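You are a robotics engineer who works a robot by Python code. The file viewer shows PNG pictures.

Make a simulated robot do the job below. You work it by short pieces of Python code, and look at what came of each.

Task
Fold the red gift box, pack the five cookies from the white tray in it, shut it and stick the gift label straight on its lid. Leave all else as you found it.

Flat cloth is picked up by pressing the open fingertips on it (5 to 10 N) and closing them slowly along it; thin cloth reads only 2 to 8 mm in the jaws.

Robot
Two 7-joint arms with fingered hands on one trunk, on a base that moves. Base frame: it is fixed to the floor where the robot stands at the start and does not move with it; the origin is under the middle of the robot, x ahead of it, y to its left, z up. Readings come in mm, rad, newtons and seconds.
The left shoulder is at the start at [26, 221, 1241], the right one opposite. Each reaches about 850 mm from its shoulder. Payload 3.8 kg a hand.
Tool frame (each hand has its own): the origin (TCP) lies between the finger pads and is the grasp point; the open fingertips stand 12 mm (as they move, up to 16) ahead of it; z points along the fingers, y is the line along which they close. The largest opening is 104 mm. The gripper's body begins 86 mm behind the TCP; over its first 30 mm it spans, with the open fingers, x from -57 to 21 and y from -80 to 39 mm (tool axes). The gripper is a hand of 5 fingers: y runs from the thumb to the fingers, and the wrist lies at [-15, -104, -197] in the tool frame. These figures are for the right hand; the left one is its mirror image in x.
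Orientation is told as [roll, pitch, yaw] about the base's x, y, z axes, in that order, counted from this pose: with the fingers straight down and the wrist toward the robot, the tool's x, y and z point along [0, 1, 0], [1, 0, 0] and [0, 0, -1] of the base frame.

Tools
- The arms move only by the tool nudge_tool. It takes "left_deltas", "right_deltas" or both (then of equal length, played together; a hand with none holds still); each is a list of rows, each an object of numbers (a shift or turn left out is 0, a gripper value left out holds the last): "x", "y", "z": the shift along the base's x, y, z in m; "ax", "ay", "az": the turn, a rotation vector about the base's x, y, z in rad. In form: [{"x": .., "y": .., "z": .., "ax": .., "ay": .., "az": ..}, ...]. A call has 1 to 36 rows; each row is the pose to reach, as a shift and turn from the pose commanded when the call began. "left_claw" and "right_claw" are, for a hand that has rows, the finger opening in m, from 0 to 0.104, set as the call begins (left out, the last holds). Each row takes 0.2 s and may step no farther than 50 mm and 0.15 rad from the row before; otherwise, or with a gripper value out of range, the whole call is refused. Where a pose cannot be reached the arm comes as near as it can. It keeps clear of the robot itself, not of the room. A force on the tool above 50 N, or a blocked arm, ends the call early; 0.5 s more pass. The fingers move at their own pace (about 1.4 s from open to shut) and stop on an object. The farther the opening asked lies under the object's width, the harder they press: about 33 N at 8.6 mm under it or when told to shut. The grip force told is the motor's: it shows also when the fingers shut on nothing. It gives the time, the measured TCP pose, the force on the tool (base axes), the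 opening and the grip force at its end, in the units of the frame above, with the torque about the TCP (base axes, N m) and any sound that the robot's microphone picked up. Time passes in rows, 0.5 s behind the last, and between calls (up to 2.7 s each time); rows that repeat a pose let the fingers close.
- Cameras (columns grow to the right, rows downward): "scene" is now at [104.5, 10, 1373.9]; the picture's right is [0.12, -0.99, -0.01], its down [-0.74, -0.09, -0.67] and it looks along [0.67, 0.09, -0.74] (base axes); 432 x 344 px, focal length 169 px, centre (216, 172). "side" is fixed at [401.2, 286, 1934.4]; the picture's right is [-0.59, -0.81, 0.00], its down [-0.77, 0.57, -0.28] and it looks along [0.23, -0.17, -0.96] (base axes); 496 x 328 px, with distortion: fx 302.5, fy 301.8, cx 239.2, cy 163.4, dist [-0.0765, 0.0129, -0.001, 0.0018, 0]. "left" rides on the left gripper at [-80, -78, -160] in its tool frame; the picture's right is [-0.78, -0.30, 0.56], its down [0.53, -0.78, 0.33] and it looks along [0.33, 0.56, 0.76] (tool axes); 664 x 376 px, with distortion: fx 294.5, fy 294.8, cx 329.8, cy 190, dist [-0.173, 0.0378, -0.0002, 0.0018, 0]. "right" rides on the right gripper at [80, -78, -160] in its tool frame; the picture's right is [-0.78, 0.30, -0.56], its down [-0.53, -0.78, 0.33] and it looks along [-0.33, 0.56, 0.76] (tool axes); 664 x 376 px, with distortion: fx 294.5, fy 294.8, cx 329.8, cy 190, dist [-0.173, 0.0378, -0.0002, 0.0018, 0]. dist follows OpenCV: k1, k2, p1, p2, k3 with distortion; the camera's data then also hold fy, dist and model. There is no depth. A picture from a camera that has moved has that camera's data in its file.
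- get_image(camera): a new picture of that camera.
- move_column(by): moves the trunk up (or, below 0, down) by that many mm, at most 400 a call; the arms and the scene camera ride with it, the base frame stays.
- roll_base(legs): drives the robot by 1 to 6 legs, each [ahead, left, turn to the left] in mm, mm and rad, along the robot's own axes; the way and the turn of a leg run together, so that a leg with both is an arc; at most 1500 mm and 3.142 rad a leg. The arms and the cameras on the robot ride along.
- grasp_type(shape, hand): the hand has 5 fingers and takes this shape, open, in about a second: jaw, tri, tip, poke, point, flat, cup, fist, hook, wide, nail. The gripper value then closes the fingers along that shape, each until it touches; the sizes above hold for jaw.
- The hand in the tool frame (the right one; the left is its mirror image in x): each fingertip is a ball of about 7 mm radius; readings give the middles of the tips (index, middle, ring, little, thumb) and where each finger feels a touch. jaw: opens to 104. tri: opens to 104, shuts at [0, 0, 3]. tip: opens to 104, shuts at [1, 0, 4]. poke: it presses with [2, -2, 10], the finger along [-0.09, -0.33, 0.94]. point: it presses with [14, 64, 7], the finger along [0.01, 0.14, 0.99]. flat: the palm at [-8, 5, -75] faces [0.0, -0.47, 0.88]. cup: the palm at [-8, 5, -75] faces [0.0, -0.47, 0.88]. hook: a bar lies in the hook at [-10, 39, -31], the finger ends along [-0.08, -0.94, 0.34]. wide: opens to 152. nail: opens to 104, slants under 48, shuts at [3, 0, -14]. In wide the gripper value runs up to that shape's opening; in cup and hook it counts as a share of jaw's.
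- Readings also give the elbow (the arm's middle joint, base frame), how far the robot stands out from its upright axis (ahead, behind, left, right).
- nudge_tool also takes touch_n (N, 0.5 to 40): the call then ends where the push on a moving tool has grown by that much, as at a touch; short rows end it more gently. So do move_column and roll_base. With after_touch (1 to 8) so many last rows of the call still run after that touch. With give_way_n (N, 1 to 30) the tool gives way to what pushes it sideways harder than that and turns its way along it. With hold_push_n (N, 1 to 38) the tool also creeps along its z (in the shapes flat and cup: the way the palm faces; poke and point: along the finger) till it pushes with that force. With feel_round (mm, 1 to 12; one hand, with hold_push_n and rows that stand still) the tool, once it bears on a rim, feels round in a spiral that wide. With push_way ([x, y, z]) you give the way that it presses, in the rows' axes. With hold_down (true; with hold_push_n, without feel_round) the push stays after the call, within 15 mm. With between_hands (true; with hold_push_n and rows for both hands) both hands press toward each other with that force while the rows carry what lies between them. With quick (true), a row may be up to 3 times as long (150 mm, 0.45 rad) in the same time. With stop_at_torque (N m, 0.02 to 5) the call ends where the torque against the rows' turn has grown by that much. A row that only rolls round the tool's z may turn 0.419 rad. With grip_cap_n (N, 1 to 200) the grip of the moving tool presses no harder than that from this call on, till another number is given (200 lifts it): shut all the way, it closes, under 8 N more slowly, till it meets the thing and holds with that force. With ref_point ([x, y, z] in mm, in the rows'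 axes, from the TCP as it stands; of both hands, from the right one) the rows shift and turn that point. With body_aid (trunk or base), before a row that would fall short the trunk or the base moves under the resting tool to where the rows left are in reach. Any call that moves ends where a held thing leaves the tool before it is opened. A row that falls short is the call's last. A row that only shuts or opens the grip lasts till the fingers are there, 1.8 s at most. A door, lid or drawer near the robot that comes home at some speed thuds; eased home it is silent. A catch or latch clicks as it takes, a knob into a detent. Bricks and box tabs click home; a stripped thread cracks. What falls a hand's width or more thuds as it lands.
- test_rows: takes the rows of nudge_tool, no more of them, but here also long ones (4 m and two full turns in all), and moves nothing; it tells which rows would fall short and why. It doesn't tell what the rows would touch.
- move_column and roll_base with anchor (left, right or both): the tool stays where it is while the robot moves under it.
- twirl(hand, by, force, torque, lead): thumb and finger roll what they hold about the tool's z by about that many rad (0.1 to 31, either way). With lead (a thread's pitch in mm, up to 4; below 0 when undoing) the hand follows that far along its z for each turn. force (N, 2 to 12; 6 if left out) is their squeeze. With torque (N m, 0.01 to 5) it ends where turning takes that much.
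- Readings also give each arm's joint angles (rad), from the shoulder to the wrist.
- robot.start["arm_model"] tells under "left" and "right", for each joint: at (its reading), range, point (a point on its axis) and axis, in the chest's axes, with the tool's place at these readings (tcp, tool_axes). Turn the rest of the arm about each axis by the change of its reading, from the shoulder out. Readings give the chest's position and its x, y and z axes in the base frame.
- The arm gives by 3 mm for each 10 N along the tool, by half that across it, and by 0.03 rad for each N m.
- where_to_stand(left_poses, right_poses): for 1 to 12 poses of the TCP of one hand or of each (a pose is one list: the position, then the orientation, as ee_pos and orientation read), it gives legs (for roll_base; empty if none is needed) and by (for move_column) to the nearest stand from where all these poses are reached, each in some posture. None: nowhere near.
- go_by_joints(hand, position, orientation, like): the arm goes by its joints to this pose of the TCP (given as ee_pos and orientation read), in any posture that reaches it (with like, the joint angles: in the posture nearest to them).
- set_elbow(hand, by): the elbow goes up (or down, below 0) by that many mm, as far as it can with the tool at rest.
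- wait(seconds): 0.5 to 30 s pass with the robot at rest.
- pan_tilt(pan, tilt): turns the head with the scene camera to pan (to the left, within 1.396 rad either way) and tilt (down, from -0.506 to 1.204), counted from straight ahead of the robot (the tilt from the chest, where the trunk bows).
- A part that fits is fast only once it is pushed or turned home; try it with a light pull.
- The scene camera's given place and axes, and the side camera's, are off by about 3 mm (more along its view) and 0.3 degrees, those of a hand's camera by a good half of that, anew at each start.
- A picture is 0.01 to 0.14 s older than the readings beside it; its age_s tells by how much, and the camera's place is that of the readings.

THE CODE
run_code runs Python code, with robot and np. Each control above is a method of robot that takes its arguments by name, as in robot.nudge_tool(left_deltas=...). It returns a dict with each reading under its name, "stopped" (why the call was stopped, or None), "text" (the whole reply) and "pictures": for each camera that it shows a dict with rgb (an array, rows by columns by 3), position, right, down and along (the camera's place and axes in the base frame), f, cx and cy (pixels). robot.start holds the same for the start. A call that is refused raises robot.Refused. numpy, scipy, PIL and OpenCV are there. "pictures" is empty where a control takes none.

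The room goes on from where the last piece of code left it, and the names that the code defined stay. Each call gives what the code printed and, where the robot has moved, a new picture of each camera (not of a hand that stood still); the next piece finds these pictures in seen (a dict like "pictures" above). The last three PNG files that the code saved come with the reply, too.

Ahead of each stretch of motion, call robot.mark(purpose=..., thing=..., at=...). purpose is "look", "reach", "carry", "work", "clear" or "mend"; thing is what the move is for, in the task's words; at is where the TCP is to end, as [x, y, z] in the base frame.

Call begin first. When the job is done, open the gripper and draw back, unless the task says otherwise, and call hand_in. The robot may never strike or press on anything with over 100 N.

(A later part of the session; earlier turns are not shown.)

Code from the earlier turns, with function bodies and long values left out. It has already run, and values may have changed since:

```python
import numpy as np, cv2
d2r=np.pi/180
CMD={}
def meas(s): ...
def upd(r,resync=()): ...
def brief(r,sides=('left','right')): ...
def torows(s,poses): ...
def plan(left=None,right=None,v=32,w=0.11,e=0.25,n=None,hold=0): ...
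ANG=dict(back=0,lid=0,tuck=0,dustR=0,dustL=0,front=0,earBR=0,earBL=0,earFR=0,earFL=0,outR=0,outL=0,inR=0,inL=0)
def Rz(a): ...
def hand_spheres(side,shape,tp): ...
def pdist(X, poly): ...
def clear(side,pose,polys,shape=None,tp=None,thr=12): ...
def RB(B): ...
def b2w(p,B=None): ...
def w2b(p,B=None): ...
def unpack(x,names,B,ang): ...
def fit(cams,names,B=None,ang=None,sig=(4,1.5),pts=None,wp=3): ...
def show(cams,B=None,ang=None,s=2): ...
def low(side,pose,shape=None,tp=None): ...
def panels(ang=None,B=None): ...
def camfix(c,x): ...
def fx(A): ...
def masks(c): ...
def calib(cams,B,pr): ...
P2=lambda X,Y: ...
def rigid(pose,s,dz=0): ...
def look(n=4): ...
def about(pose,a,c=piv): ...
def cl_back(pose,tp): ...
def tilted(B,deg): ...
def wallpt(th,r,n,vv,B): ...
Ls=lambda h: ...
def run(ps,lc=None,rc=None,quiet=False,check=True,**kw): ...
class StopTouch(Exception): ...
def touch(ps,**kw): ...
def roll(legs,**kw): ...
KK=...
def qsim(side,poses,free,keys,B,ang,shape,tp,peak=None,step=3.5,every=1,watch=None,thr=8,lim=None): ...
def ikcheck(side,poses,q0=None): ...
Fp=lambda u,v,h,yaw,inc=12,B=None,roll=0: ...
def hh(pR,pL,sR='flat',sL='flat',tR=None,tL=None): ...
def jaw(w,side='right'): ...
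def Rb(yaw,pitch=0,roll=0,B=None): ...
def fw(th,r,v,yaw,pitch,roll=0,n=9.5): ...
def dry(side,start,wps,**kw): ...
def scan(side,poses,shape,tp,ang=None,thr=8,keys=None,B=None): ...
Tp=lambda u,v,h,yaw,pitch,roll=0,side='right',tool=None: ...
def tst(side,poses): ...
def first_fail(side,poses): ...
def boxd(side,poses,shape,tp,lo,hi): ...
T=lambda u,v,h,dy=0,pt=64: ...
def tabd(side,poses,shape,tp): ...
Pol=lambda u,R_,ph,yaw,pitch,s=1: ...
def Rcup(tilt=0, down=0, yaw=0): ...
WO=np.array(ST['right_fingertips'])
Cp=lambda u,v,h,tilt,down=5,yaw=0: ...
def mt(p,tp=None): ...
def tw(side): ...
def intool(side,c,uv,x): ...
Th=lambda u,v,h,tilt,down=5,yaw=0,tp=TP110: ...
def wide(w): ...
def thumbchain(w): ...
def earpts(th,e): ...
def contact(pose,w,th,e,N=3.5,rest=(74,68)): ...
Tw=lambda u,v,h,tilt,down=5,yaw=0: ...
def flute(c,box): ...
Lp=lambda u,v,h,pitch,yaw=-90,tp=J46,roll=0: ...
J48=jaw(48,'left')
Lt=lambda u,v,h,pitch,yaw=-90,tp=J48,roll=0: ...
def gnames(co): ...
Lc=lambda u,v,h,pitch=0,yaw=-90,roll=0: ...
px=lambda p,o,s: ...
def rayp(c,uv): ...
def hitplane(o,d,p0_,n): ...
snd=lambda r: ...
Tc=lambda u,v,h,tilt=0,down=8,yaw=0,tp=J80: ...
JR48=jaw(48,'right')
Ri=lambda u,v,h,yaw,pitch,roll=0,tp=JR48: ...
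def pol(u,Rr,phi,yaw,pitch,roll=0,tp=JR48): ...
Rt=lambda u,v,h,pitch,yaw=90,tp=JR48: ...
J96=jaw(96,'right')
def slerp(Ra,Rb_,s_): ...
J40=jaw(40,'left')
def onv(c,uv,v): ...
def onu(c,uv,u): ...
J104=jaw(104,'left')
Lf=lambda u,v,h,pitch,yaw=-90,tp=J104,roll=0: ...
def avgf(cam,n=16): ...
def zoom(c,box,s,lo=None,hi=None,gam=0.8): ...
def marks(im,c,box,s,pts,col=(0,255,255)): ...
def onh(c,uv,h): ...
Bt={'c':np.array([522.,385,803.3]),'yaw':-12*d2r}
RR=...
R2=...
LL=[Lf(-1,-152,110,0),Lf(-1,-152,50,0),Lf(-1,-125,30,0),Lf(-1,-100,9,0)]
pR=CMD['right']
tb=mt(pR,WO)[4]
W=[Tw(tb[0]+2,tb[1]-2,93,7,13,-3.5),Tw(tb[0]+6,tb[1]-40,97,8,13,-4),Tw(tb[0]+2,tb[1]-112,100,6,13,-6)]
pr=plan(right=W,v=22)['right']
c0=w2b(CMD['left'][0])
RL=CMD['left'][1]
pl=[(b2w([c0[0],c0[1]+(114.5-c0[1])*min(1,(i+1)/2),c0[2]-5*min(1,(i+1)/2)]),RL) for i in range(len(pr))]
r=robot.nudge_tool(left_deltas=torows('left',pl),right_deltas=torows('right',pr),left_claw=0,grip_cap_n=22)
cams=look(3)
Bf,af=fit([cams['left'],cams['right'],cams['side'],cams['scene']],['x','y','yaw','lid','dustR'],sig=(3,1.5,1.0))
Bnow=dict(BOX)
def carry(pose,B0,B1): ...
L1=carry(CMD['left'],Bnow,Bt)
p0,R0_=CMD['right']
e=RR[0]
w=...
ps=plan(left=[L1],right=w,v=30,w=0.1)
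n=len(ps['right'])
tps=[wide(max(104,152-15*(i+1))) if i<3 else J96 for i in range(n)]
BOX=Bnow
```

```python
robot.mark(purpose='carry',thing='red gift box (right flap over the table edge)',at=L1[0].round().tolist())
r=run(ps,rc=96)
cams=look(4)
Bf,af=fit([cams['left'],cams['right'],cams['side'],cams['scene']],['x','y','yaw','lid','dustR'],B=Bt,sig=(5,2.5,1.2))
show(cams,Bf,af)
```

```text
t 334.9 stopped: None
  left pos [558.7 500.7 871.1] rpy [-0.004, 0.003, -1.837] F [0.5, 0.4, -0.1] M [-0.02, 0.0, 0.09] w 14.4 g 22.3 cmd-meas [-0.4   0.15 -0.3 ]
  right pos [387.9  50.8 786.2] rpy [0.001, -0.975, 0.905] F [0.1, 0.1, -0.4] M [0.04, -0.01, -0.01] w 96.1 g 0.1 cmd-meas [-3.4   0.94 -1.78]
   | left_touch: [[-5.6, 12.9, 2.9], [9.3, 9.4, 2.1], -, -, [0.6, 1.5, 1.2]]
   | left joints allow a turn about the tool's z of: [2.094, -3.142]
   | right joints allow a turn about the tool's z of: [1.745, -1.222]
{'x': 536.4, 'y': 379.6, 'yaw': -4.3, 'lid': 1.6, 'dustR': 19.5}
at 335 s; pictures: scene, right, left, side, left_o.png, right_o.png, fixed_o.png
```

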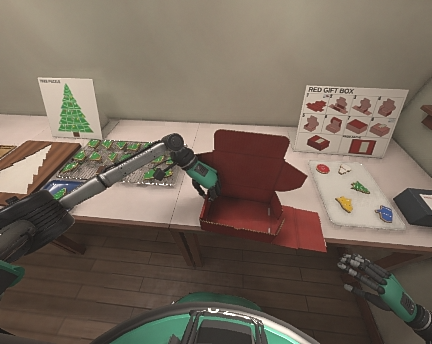

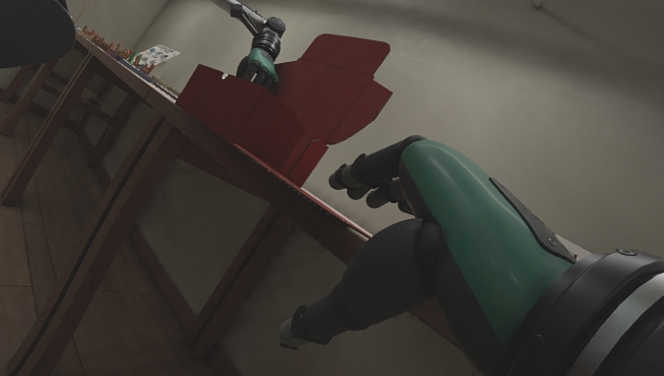

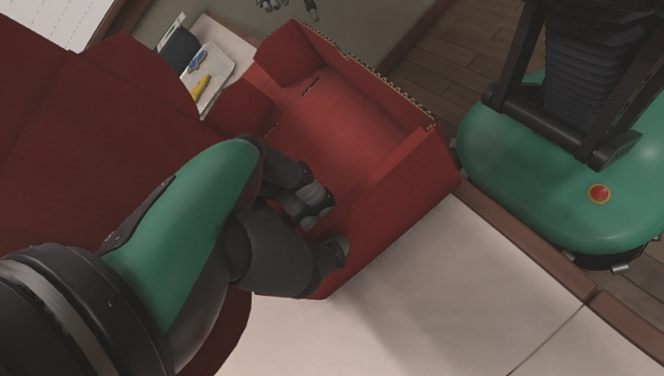

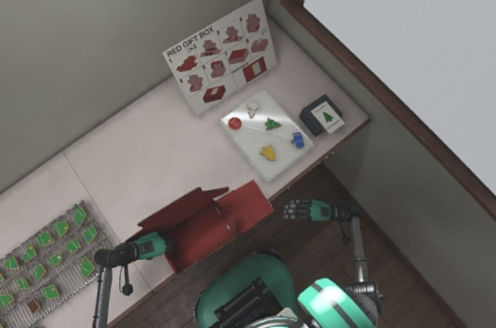

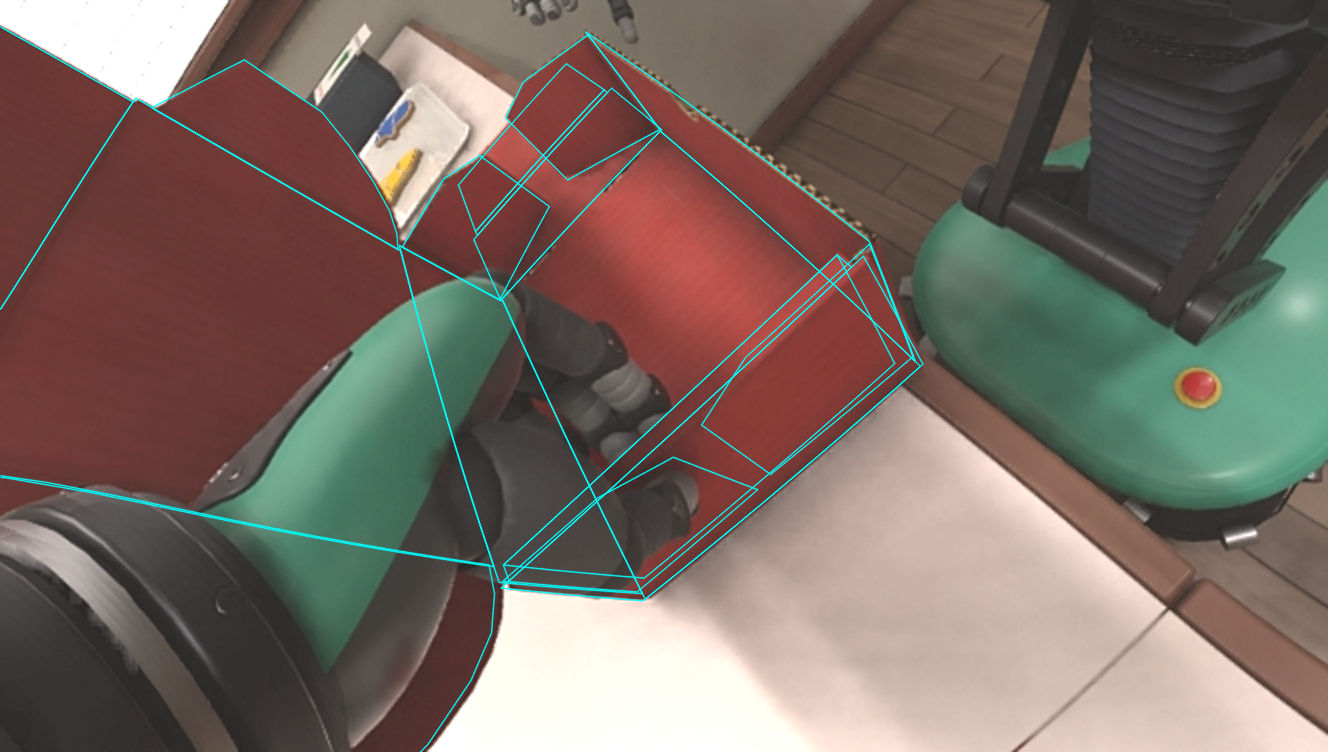

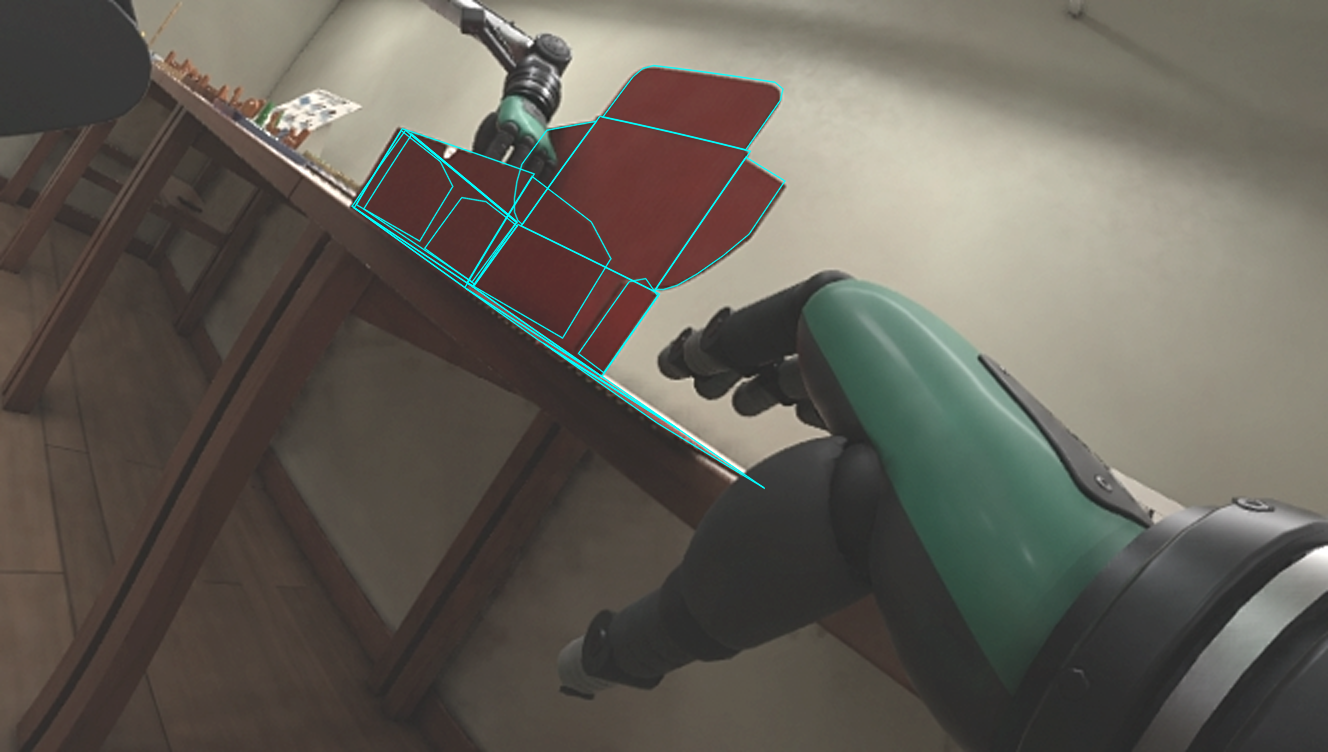

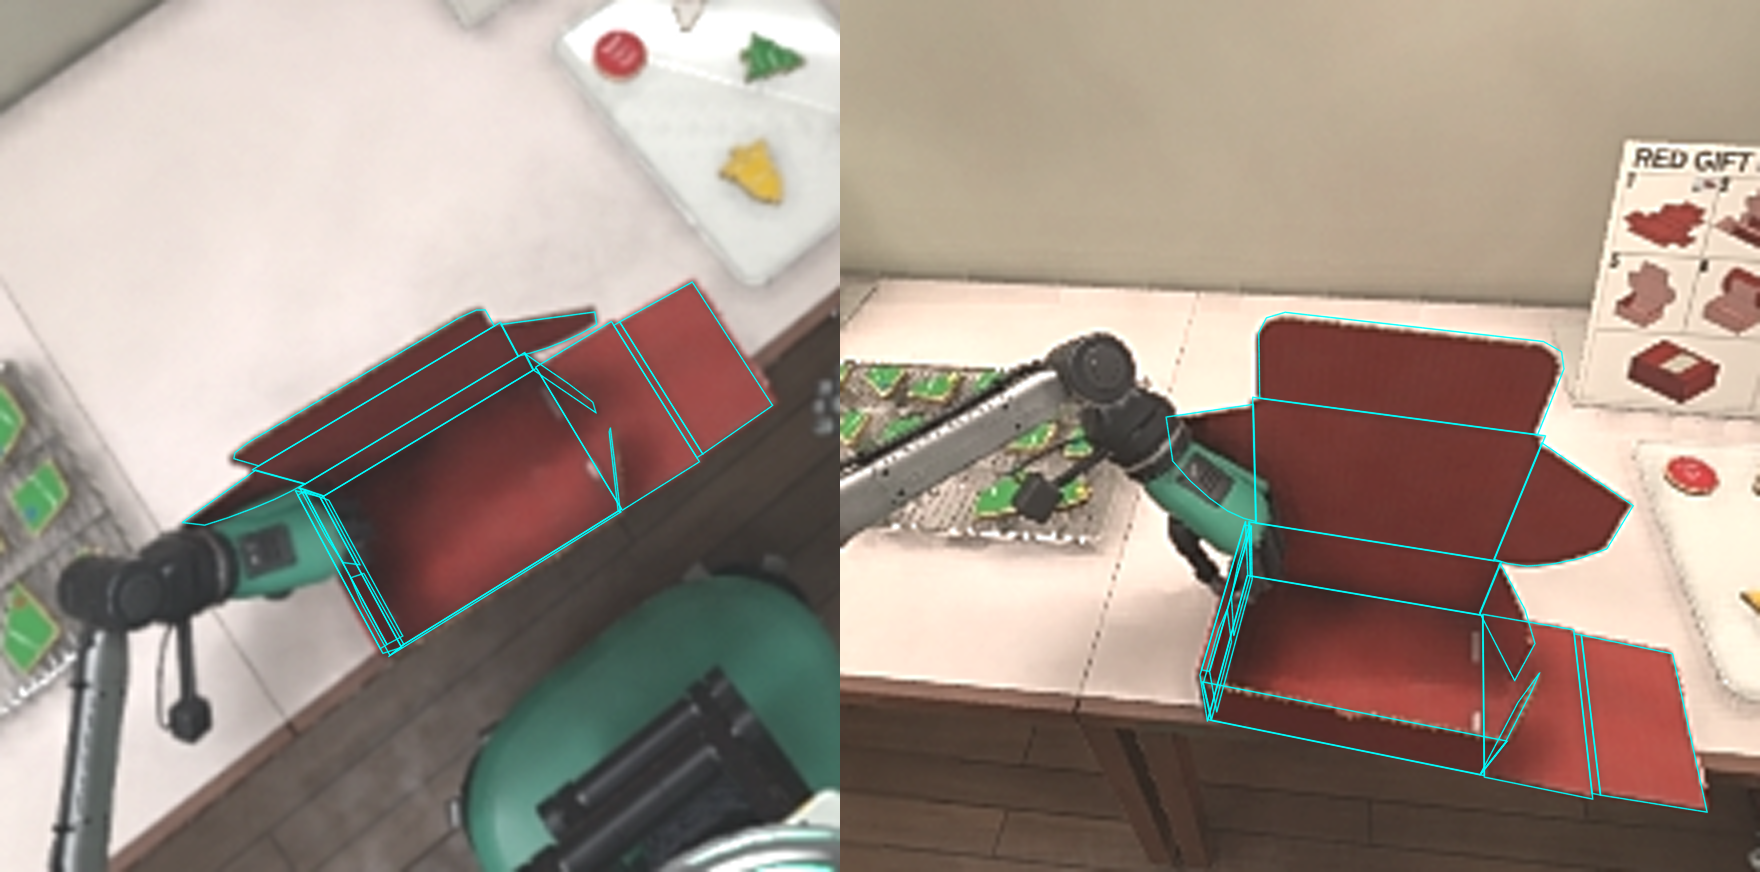

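```python
BOX=Bf;ANG.update(af);Bnow=dict(BOX)
print(w2b(panels()['dustR']).round(0).tolist())
Pp,rr=hand_spheres('left','jaw',J40);m=Pp[:,2]<-84
print(np.c_[Pp[m],rr[m]].round().tolist())
print(KK)
BOX={'c':np.array([517.,383,803.3]),'yaw':-9.5*d2r}
an={'earBR':92,'earFR':92}
S1=[pol(-56,154,3,64,60,tp=J96),pol(-56,150,15,66,60,tp=J96),pol(-55,145,28,70,58,tp=J96),pol(-54,140,42,76,55,tp=J96),pol(-50,135,52,80,55,tp=J96)]
o,rest=qsim('right',S1,['outR','inR'],['outR','brR','inR'],BOX,an,'wide',J96,watch=['dustR','lid','outR','inR'])
def flapdust(a,lid):
    pl=panels({**a,'lid':lid});q=pl['inR'];X=np.concatenate([np.linspace(q[i],q[(i+1)%4],25) for i in range(4)])
    return round(float(pdist(X,pl['dustR']).min()),1)
for a in o: print(round(a['outR']),round(a['inR']),w2b(panels(a)['inR'])[1].round(),[flapdust(a,l) for l in(1.6,-10,-15,-20)])
for oa,ia in[(50,30),(55,35),(60,40),(65,45),(70,50),(75,50),(80,50),(85,55),(60,20),(70,20),(80,25)]:
    a={**ANG,**an,'outR':oa,'inR':ia};print(oa,ia,w2b(panels(a)['inR'])[1].round(),[flapdust(a,l) for l in(1.6,-10,-15,-20)])
BOX=Bnow
```

```text
[[80.0, -108.0, 86.0], [76.0, -119.0, 88.0], [71.0, -133.0, 95.0], [65.0, -148.0, 109.0], [60.0, -164.0, 129.0], [55.0, -177.0, 151.0], [55.0, -177.0, 202.0], [80.0, -107.0, 228.0]]
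[[-8.0, 6.0, -85.0, 18.0], [-6.0, -6.0, -94.0, 20.0], [-3.0, -19.0, -104.0, 21.0], [-1.0, -32.0, -114.0, 22.0], [11.0, -4.0, -94.0, 20.0], [12.0, -18.0, -104.0, 21.0], [12.0, -32.0, -114.0, 22.0], [28.0, 6.0, -85.0, 18.0], [26.0, -6.0, -94.0, 20.0], [25.0, -19.0, -104.0, 21.0], [23.0, -32.0, -114.0, 22.0], [44.0, 0.0, -88.0, 18.0], [41.0, -10.0, -96.0, 20.0], [37.0, -21.0, -105.0, 21.0], [34.0, -32.0, -114.0, 22.0], [-6.0, -28.0, -92.0, 20.0], [15.0, -56.0, -133.0, 33.0], [15.0, -72.0, -154.0, 36.0], [15.0, -88.0, -176.0, 39.0], [15.0, -104.0, -197.0, 42.0], [-84.0, -84.0, -169.0, 26.0], [-20.0, -66.0, -145.0, 10.0], [-40.0, -71.0, -152.0, 10.0], [-60.0, -77.0, -159.0, 10.0], [-80.0, -82.0, -166.0, 10.0]]
{'back': 0.15, 'lid': 0.22, 'tuck': 0.2, 'dustR': 0.06, 'dustL': 0.06, 'front': 0.2, 'earBR': 0.035, 'earBL': 0.035, 'earFR': 0.035, 'earFL': 0.035, 'outR': 0.135, 'outL': 0.135, 'inR': 0.12, 'inL': 0.065}
0 {'outR': 0, 'inR': 0} {'inR': (1, 24)} low None
1 {'outR': 0, 'inR': 0} {} low None
2 {'outR': 0, 'inR': 0} {} low 72
3 {'outR': 5, 'inR': 4} {'inR': (1, 67)} low 90
4 {'outR': 13, 'inR': 7} {'inR': (1, 65)} low 97
0 0 [ -71. -290.   -1.] [122.1, 123.3, 123.7, 124.0]
0 0 [ -71. -290.   -0.] [121.7, 122.9, 123.3, 123.7]
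0 0 [ -71. -290.   -0.] [121.7, 122.9, 123.3, 123.7]
5 4 [ -71. -289.   21.] [115.0, 116.2, 116.6, 117.0]
13 7 [ -71. -282.   50.] [104.0, 105.2, 105.6, 105.9]
50 30 [ -71. -189.  151.] [12.3, 12.9, 13.7, 16.8]
55 35 [ -71. -168.  157.] [0.9, 0.1, 2.3, 6.8]
60 40 [ -71. -147.  160.] [0.6, 0.3, 0.5, 3.7]
65 45 [ -71. -126.  160.] [0.0, 0.5, 0.2, 2.3]
70 50 [ -71. -106.  156.] [0.1, 0.0, 0.6, 2.0]
75 50 [-71. -92. 155.] [0.2, 0.6, 0.4, 1.6]
80 50 [-71. -79. 152.] [0.1, 1.1, 1.9, 2.6]
85 55 [-71. -60. 143.] [0.1, 1.3, 2.0, 2.7]
60 20 [ -71. -176.  159.] [2.0, 0.6, 3.6, 8.5]
70 20 [ -71. -148.  167.] [0.4, 0.3, 0.3, 2.5]
80 25 [ -71. -111.  168.] [0.1, 0.0, 1.0, 1.8]
at 335 s; pictures: none, as the robot has not moved
```

```python
Bt={'c':np.array([517.,383,803.3]),'yaw':-9.5*d2r}
L1=carry(CMD['left'],Bnow,Bt);L1=(L1[0],Rz(-2.5*d2r)@L1[1])
ps=plan(left=[L1],v=5,w=0.03);print(len(ps['left']))
r=run(ps,lc=0,grip_cap_n=30)
cams=look(4)
Bf,af=fit([cams['left'],cams['right'],cams['side'],cams['scene']],['x','y','yaw','lid','dustR'],B=Bt,sig=(5,2.5,1.2))
show(cams,Bf,af)
```

```text
6
t 336.3 stopped: None
  left pos [551.6 501.9 870.6] rpy [0.0, 0.001, -1.966] F [2.1, 0.3, 2.6] M [-0.02, -0.01, 0.12] w 13.0 g 30.5 cmd-meas [-1.82 -0.1   0.2 ]
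   | left_touch: [[-7.9, 13.6, 3.5], [9.7, 9.5, 3.3], [26.5, 7.0, -1.2], -, [-1.6, 1.3, 0.2]]
   | left joints allow a turn about the tool's z of: [2.094, -3.142]
{'x': 510.3, 'y': 386.6, 'yaw': -13.0, 'lid': 2.0, 'dustR': 20.1}
at 336 s; pictures: scene, left, side, left_o.png, right_o.png, fixed_o.png
```

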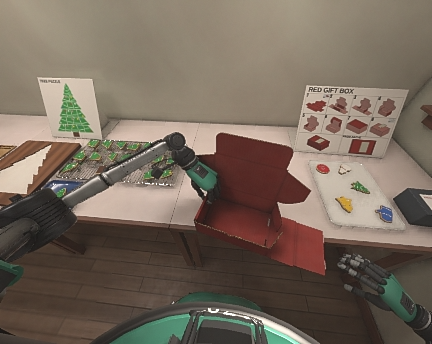

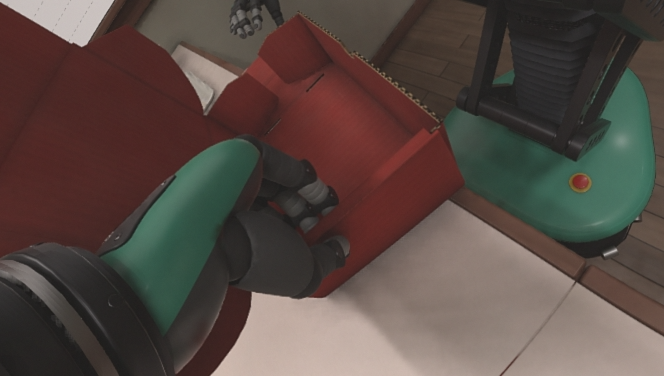

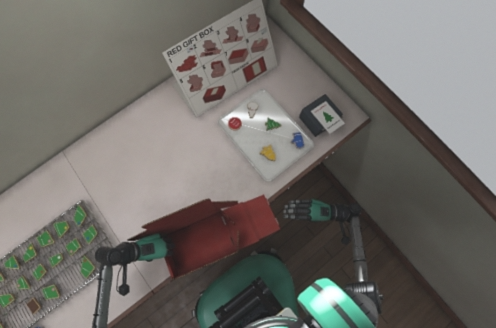

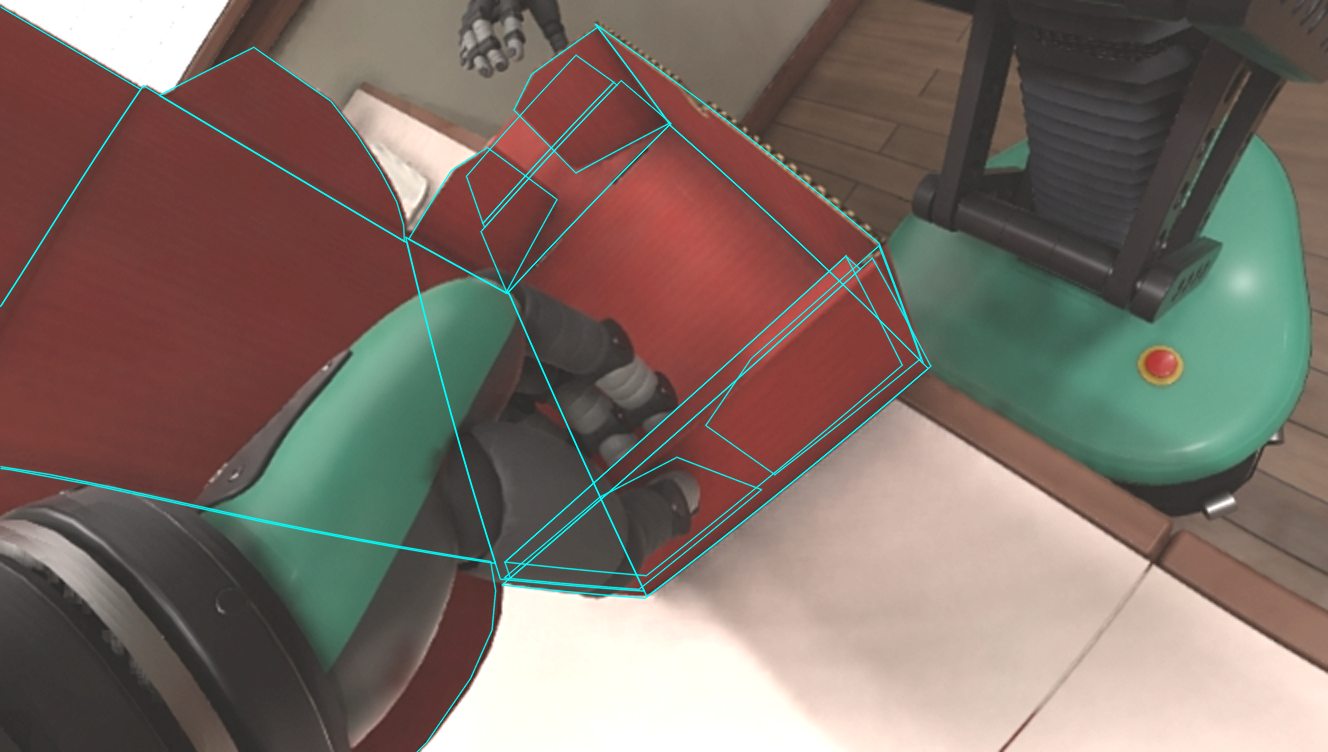

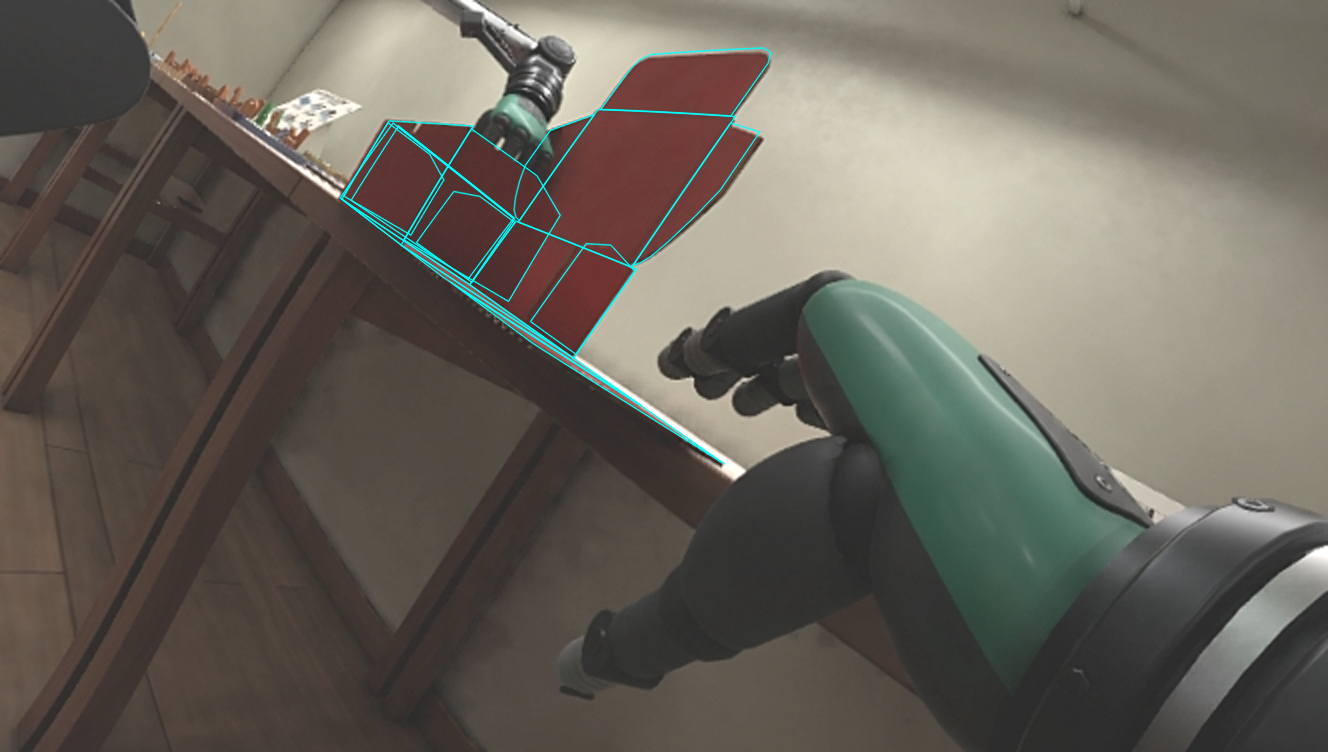

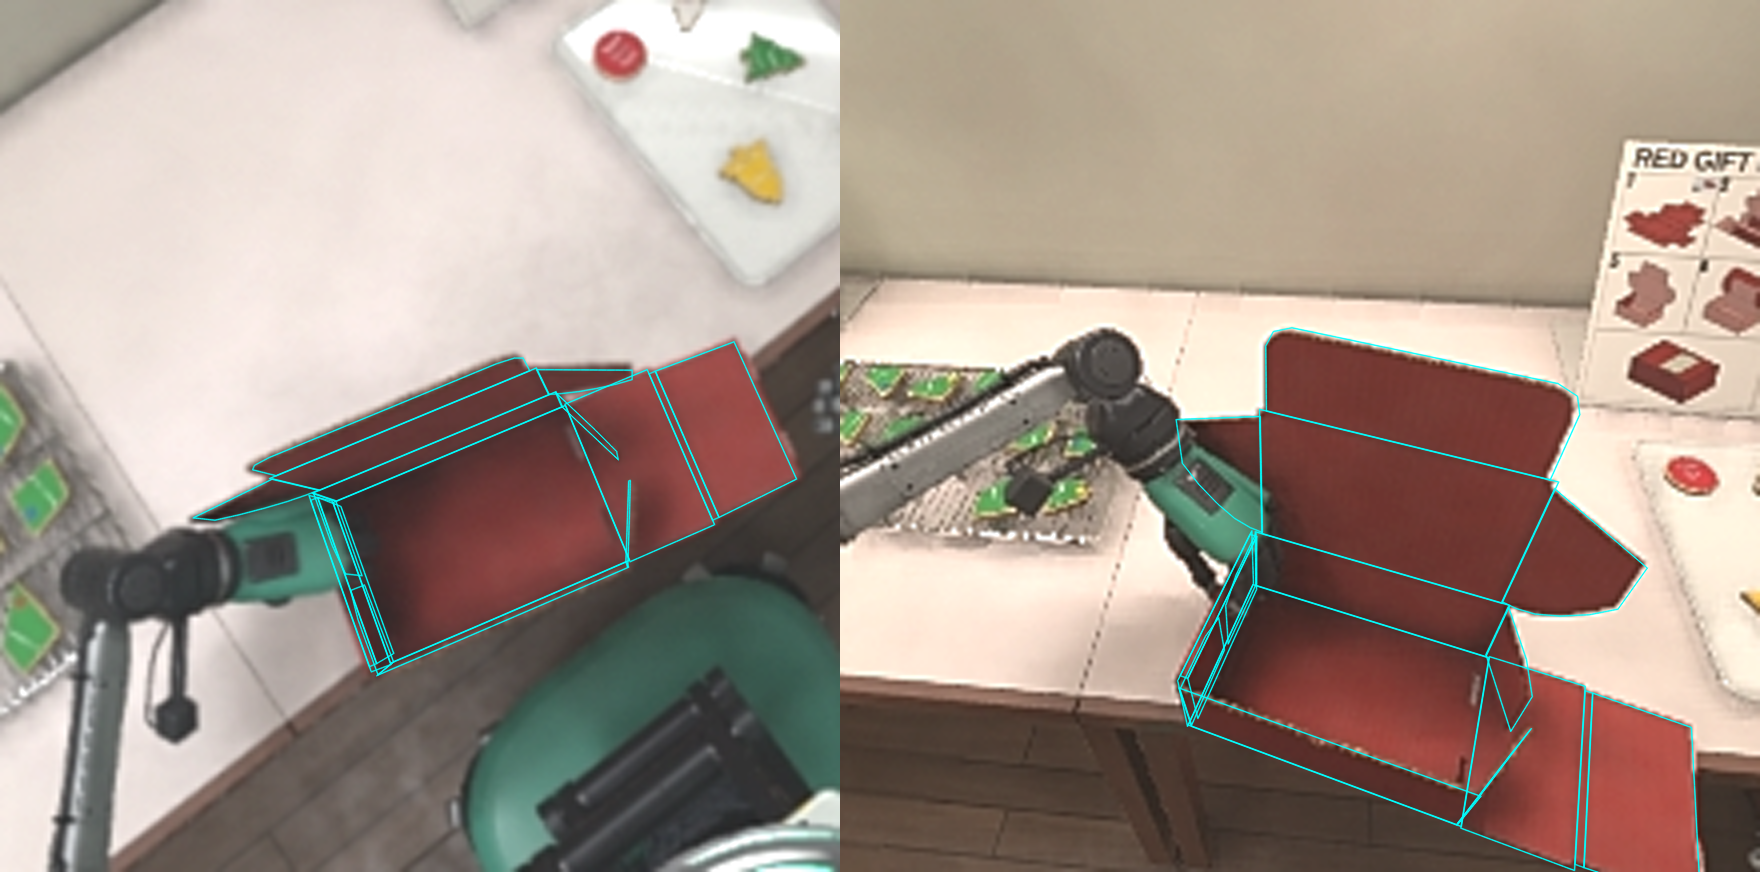

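```python
BOX=Bf;ANG.update(af);ANG.update(earBR=66,earFR=65)
c0=w2b(CMD['left'][0]);print(c0,w2b(meas('left')[0]+meas('left')[1]@np.array([0,6,0])))
RL=CMD['left'][1]
Lf48=lambda u,v,h,pitch,yaw=-90:Lf(u,v,h,pitch,yaw,tp=J48)
up0=(CMD['left'][0]+[0,0,42]+RL@np.array([0,4,0]),RL)
wl=[(CMD['left'][0]+[0,0,12]+RL@np.array([0,4,0]),RL),up0,Lc(2,40,116,1,-95),Lf48(-2,-110,108,2),Lf48(-2,-153,88,2),Lf48(-2,-153,52,2),Lf48(-2,-135,30,3),Lf48(-2,-108,17,5)]
pL=plan(left=wl,v=30)['left'];print(len(pL),tst('left',pL))
o,rest=qsim('left',pL,['earBR','earFR'],['earBR','earFR'],BOX,{},'jaw',J48,thr=9,watch=['outL','inL','brL','lid','dustR','dustL','back','front','base','outR'])
print(mt(pL[-1],J48))
```

```text
[ 12.63 121.15  67.5 ] [ 13.38 115.75  67.29]
16 ok
0 {'earBR': 66, 'earFR': 65} {'lid': (6, 55), 'dustL': (5, 59)} low 68
1 {'earBR': 66, 'earFR': 65} {'lid': (5, 55), 'dustL': (5, 59)} low 88
2 {'earBR': 66, 'earFR': 65} {'lid': (5, 55), 'dustL': (5, 56)} low 101
3 {'earBR': 66, 'earFR': 65} {'lid': (7, 55), 'dustL': (9, 58)} low 104
4 {'earBR': 66, 'earFR': 65} {} low 106
5 {'earBR': 66, 'earFR': 65} {} low 107
6 {'earBR': 66, 'earFR': 65} {} low 106
7 {'earBR': 66, 'earFR': 65} {} low 105
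8 {'earBR': 66, 'earFR': 65} {} low 103
9 {'earBR': 66, 'earFR': 65} {} low 100
10 {'earBR': 66, 'earFR': 65} {} low 87
11 {'earBR': 66, 'earFR': 65} {} low 63
12 {'earBR': 67, 'earFR': 67} {} low 36
13 {'earBR': 80, 'earFR': 81} {} low 21
14 {'earBR': 108, 'earFR': 100} {} low 12
15 {'earBR': 125, 'earFR': 113} {'base': (5, 69)} low 7
[[ -19.  -108.    17.5]
 [  -2.  -108.    17. ]
 [  14.5 -108.6   21.1]
 [  29.5 -107.    36.2]
 [ -13.   -45.1   13. ]]
at 336 s; pictures: scene, side
```

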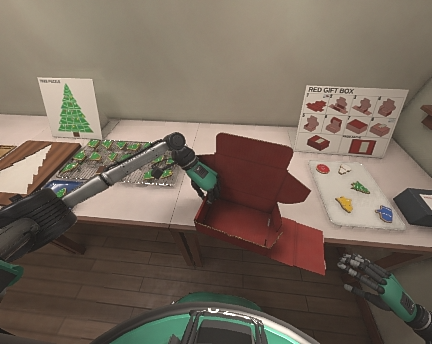

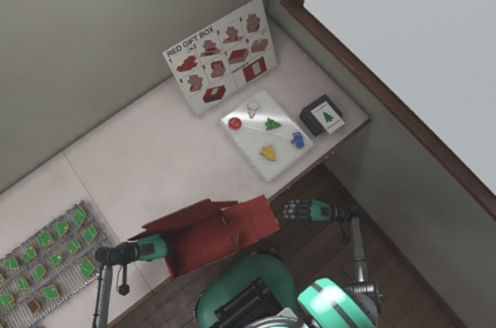

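```python
J70=jaw(70)
Rc=lambda u,v,h,tilt=0,down=14,yaw=0:(b2w([u,v,h]),Rcup(tilt,down,yaw))
hold=Lc(4,50,15,0,-80)
wl=[(CMD['left'][0]+[0,0,12]+RL@np.array([0,4,0]),RL),(CMD['left'][0]+[0,0,38]+RL@np.array([0,4,0]),RL),Lc(6,80,108,0,-90),Lc(4,52,80,0,-82),hold]
D0=Rc(-6,-170,182,0,20)
p0,R0_=CMD['right']
wr=[(p0+[0,15,70],slerp(R0_,D0[1],0.25)),Rc(-25,-235,150,-25,25),D0]
ps=plan(left=wl,right=wr,v=34,w=0.12);n=len(ps['left']);print(n,tst('left',ps['left']),tst('right',ps['right']))
scan('left',ps['left'],'jaw',J40,thr=7);scan('right',ps['right'],'wide',J70,thr=14)
print('hh',min(hh(a,b,'wide','jaw',J70,J40)[0] for a,b in zip(ps['right'],ps['left'])))
wd=[Rc(30,-167,180,0,20),Rc(78,-172,176,0,20,-4),Rc(84,-176,174,0,20,-6)]
pd=dry('right',D0,wd,v=22);print(len(pd),tst('right',ps['right'][-1:]+pd))
o,rest=qsim('right',pd,['dustR','lid'],['dustR','lid'],BOX,{},'wide',J70,thr=9)
print(mt(pd[-1],J70))
```

```text
15 ok ok
   left 0 {'lid': (5.5, 55), 'dustL': (5.3, 59)}
   left 1 {'lid': (5.6, 55), 'dustL': (5.5, 59)}
   left 2 {'lid': (5.5, 55), 'dustL': (5.3, 59)}
   left 3 {'lid': (5.3, 55), 'dustL': (5.4, 56)}
   left 4 {'lid': (5.9, 55), 'dustL': (6.9, 56)}
   left 14 {'base': (3.5, 24)}
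   right 13 {'dustR': (9.4, 23)}
   right 14 {'dustR': (5.3, 7)}
hh 191
5 ok
0 {'dustR': 16, 'lid': -1} {'dustR': (1, 22)} low 141
1 {'dustR': 1, 'lid': -4} {'dustR': (1, 22)} low 140
2 {'dustR': -11, 'lid': -8} {'dustR': (1, 22)} low 139
3 {'dustR': -21, 'lid': -12} {'dustR': (1, 24)} low 137
4 {'dustR': -26, 'lid': -12} {'dustR': (1, 9)} low 134
[[ 126.3 -175.2  178.5]
 [ 125.8 -180.4  162.3]
 [ 125.8 -189.9  148. ]
 [ 122.2 -210.5  139.6]
 [  41.5 -169.3  173.2]]
at 336 s; pictures: scene, side
```

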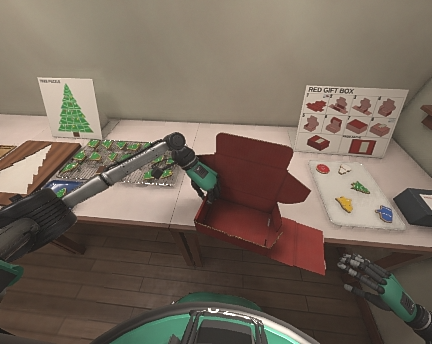

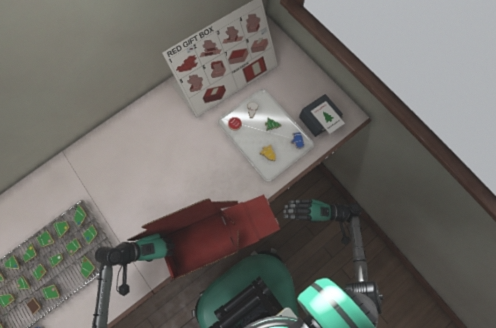

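```python
D0=Rc(-10,-168,186,0,20)
wd=[Rc(30,-160,186,0,20),Rc(70,-158,183,0,20,-2),Rc(80,-160,181,0,20,-4)]
pd=dry('right',D0,wd,v=20)
o,rest=qsim('right',pd,['dustR','lid'],['dustR','lid'],BOX,{},'wide',J70,thr=9);print(rest)
A2={'dustR':2,'lid':-4}
we=[Rc(35,-185,165,0,19),Rc(2,-185,90,0,16),Rc(-1.5,-150,60,0,14),Rc(-1.5,-110,58,0,14),Rc(-1.5,-88,58,0,14)]
pe=dry('right',pd[-1],we,v=28);print(len(pe),tst('right',[D0]+pe))
o,rest=qsim('right',pe[3:],['earBR','earFR'],['earBR','earFR'],BOX,A2,'wide',J70,thr=9)
for v in(-86,-84,-82,-80):
    o,_=qsim('right',[Rc(-1.5,-100,58),Rc(-1.5,v,58)],['earBR','earFR'],['earBR','earFR'],BOX,{**A2,'earBR':115,'earFR':115},'wide',J70,thr=9,every=5,lim={'earBR':170,'earFR':170})
print(mt(pe[-1],J70),hh(pe[-1],hold,'wide','jaw',J70,J40))
```

```text
0 {'dustR': 19, 'lid': 1} {'dustR': (1, 22)} low 146
1 {'dustR': 8, 'lid': -3} {'dustR': (1, 21)} low 146
2 {'dustR': -3, 'lid': -6} {'dustR': (1, 21)} low 146
3 {'dustR': -12, 'lid': -9} {'dustR': (1, 21)} low 145
4 {'dustR': -22, 'lid': -12} {'dustR': (1, 39)} low 143
5 {'dustR': -25, 'lid': -15} {'dustR': (1, 24)} low 141
{'dustR': np.float64(20.13608815655553), 'lid': np.float64(2.044974451743996)}
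11 ok
0 {'earBR': 66, 'earFR': 65} {} low 103
1 {'earBR': 66, 'earFR': 65} {} low 74
2 {'earBR': 66, 'earFR': 65} {} low 48
3 {'earBR': 66, 'earFR': 65} {} low 26
4 {'earBR': 68, 'earFR': 65} {'earBR': (1, 9), 'earFR': (2, 69)} low 16
5 {'earBR': 103, 'earFR': 100} {'earBR': (1, 9), 'earFR': (1, 69)} low 15
6 {'earBR': 127, 'earFR': 126} {'earBR': (1, 9), 'earFR': (1, 69)} low 15
7 {'earBR': 136, 'earFR': 136} {'earBR': (-1, 9), 'earFR': (-1, 69)} low 15
0 {'earBR': 115, 'earFR': 122} {'earBR': (-7, 9), 'earFR': (-1, 69)} low 15
1 {'earBR': 114, 'earFR': 139} {'earBR': (-8, 7), 'earFR': (1, 69)} low 15
0 {'earBR': 115, 'earFR': 122} {'earBR': (-7, 9), 'earFR': (-1, 69)} low 15
1 {'earBR': 110, 'earFR': 141} {'earBR': (-7, 6), 'earFR': (1, 69)} low 15
0 {'earBR': 115, 'earFR': 122} {'earBR': (-7, 9), 'earFR': (-1, 69)} low 15
1 {'earBR': 109, 'earFR': 142} {'earBR': (-9, 6), 'earFR': (1, 69)} low 15
0 {'earBR': 115, 'earFR': 122} {'earBR': (-7, 9), 'earFR': (-1, 69)} low 15
1 {'earBR': 112, 'earFR': 144} {'earBR': (-9, 6), 'earFR': (1, 69)} low 15
[[  40.5  -83.3   63. ]
 [  40.5  -86.8   46.4]
 [  41.5  -94.7   31.1]
 [  40.1 -114.5   20.6]
 [ -44.5  -85.7   57.4]] (68, 9, 18)
at 336 s; pictures: scene, side
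```

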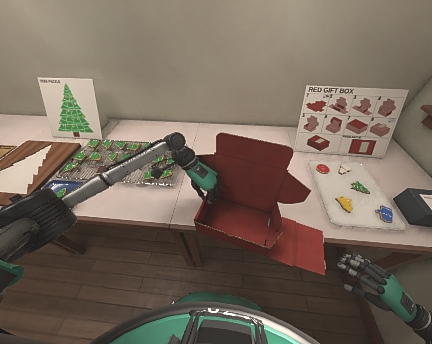

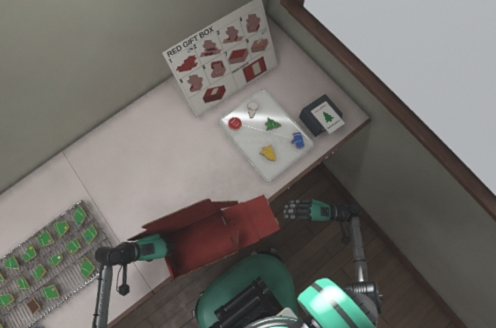

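```python
E1=Rc(-1.5,-92,58,0,14)
U0=Ri(-52,-312,-6,66,58)
w3=[Rc(-3,-150,62,-6,15),(b2w([-30,-250,55]),slerp(E1[1],U0[1],0.55)),(Ri(-50,-312,32,66,58)[0],slerp(E1[1],U0[1],0.9)),U0,Ri(-52,-298,-19,66,58),Ri(-52,-274,-18,66,59),pol(-52,152,3,66,60),pol(-52,149,15,68,60),pol(-51,145,28,71,58),pol(-49,140,40,76,56)]
p3=dry('right',E1,w3,v=40,w=0.135,e=0.08);print(len(p3),tst('right',[D0,E1]+p3[:30]))
print([tabd('right',[p],'wide',JR48) for p in p3])
A3={**A2,'earBR':80,'earFR':80}
o,rest=qsim('right',p3[2:],['outR','inR'],['outR','brR','inR'],BOX,{**A3,'earBR':92,'earFR':92},'wide',JR48,thr=12,watch=['dustR','lid','outR','inR','base'])
for p in p3[5:18]: print(mt(p,JR48)[[0,2,4]].round().tolist())
```

```text
17 ok
[18.1, 22.9, 28.5, 34.1, 39.5, 44.8, 50.0, 55.1, 58.0, 59.7, 59.0, 52.3, 45.9, 43.2, 59.2, 76.9, 76.6]
0 {'outR': 0, 'inR': 0} {} low 29
1 {'outR': 0, 'inR': 0} {} low 34
2 {'outR': 0, 'inR': 0} {} low 40
3 {'outR': 0, 'inR': 0} {} low 45
4 {'outR': 0, 'inR': 0} {} low 50
5 {'outR': 0, 'inR': 0} {} low 53
6 {'outR': 0, 'inR': 0} {} low None
7 {'outR': 0, 'inR': 0} {} low None
8 {'outR': 0, 'inR': 0} {} low None
9 {'outR': 0, 'inR': 0} {} low None
10 {'outR': 0, 'inR': 0} {'inR': (1, 7)} low None
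11 {'outR': 11, 'inR': 8} {'inR': (1, 3)} low None
12 {'outR': 21, 'inR': 13} {'inR': (1, 5)} low None
13 {'outR': 31, 'inR': 18} {'inR': (1, 5)} low None
14 {'outR': 36, 'inR': 23} {'inR': (1, 20)} low None
[[-0.0, -216.0, 77.0], [19.0, -232.0, 55.0], [-49.0, -230.0, 40.0]]
[[-8.0, -232.0, 77.0], [13.0, -249.0, 58.0], [-52.0, -249.0, 35.0]]
[[-17.0, -252.0, 75.0], [7.0, -270.0, 59.0], [-55.0, -273.0, 28.0]]
[[-27.0, -278.0, 67.0], [-1.0, -296.0, 55.0], [-59.0, -302.0, 17.0]]
[[-37.0, -301.0, 54.0], [-9.0, -318.0, 46.0], [-62.0, -328.0, 2.0]]
[[-45.0, -313.0, 36.0], [-16.0, -330.0, 34.0], [-63.0, -343.0, -16.0]]
[[-51.0, -313.0, 5.0], [-21.0, -329.0, 7.0], [-61.0, -345.0, -48.0]]
[[-52.0, -290.0, -19.0], [-22.0, -306.0, -16.0], [-60.0, -324.0, -72.0]]
[[-52.0, -270.0, 3.0], [-22.0, -286.0, 6.0], [-60.0, -302.0, -51.0]]
[[-52.0, -260.0, 42.0], [-22.0, -275.0, 44.0], [-58.0, -293.0, -12.0]]
[[-51.0, -240.0, 75.0], [-20.0, -253.0, 78.0], [-55.0, -275.0, 22.0]]
[[-49.0, -225.0, 90.0], [-17.0, -235.0, 93.0], [-52.0, -261.0, 38.0]]
at 336 s; pictures: scene, side
```

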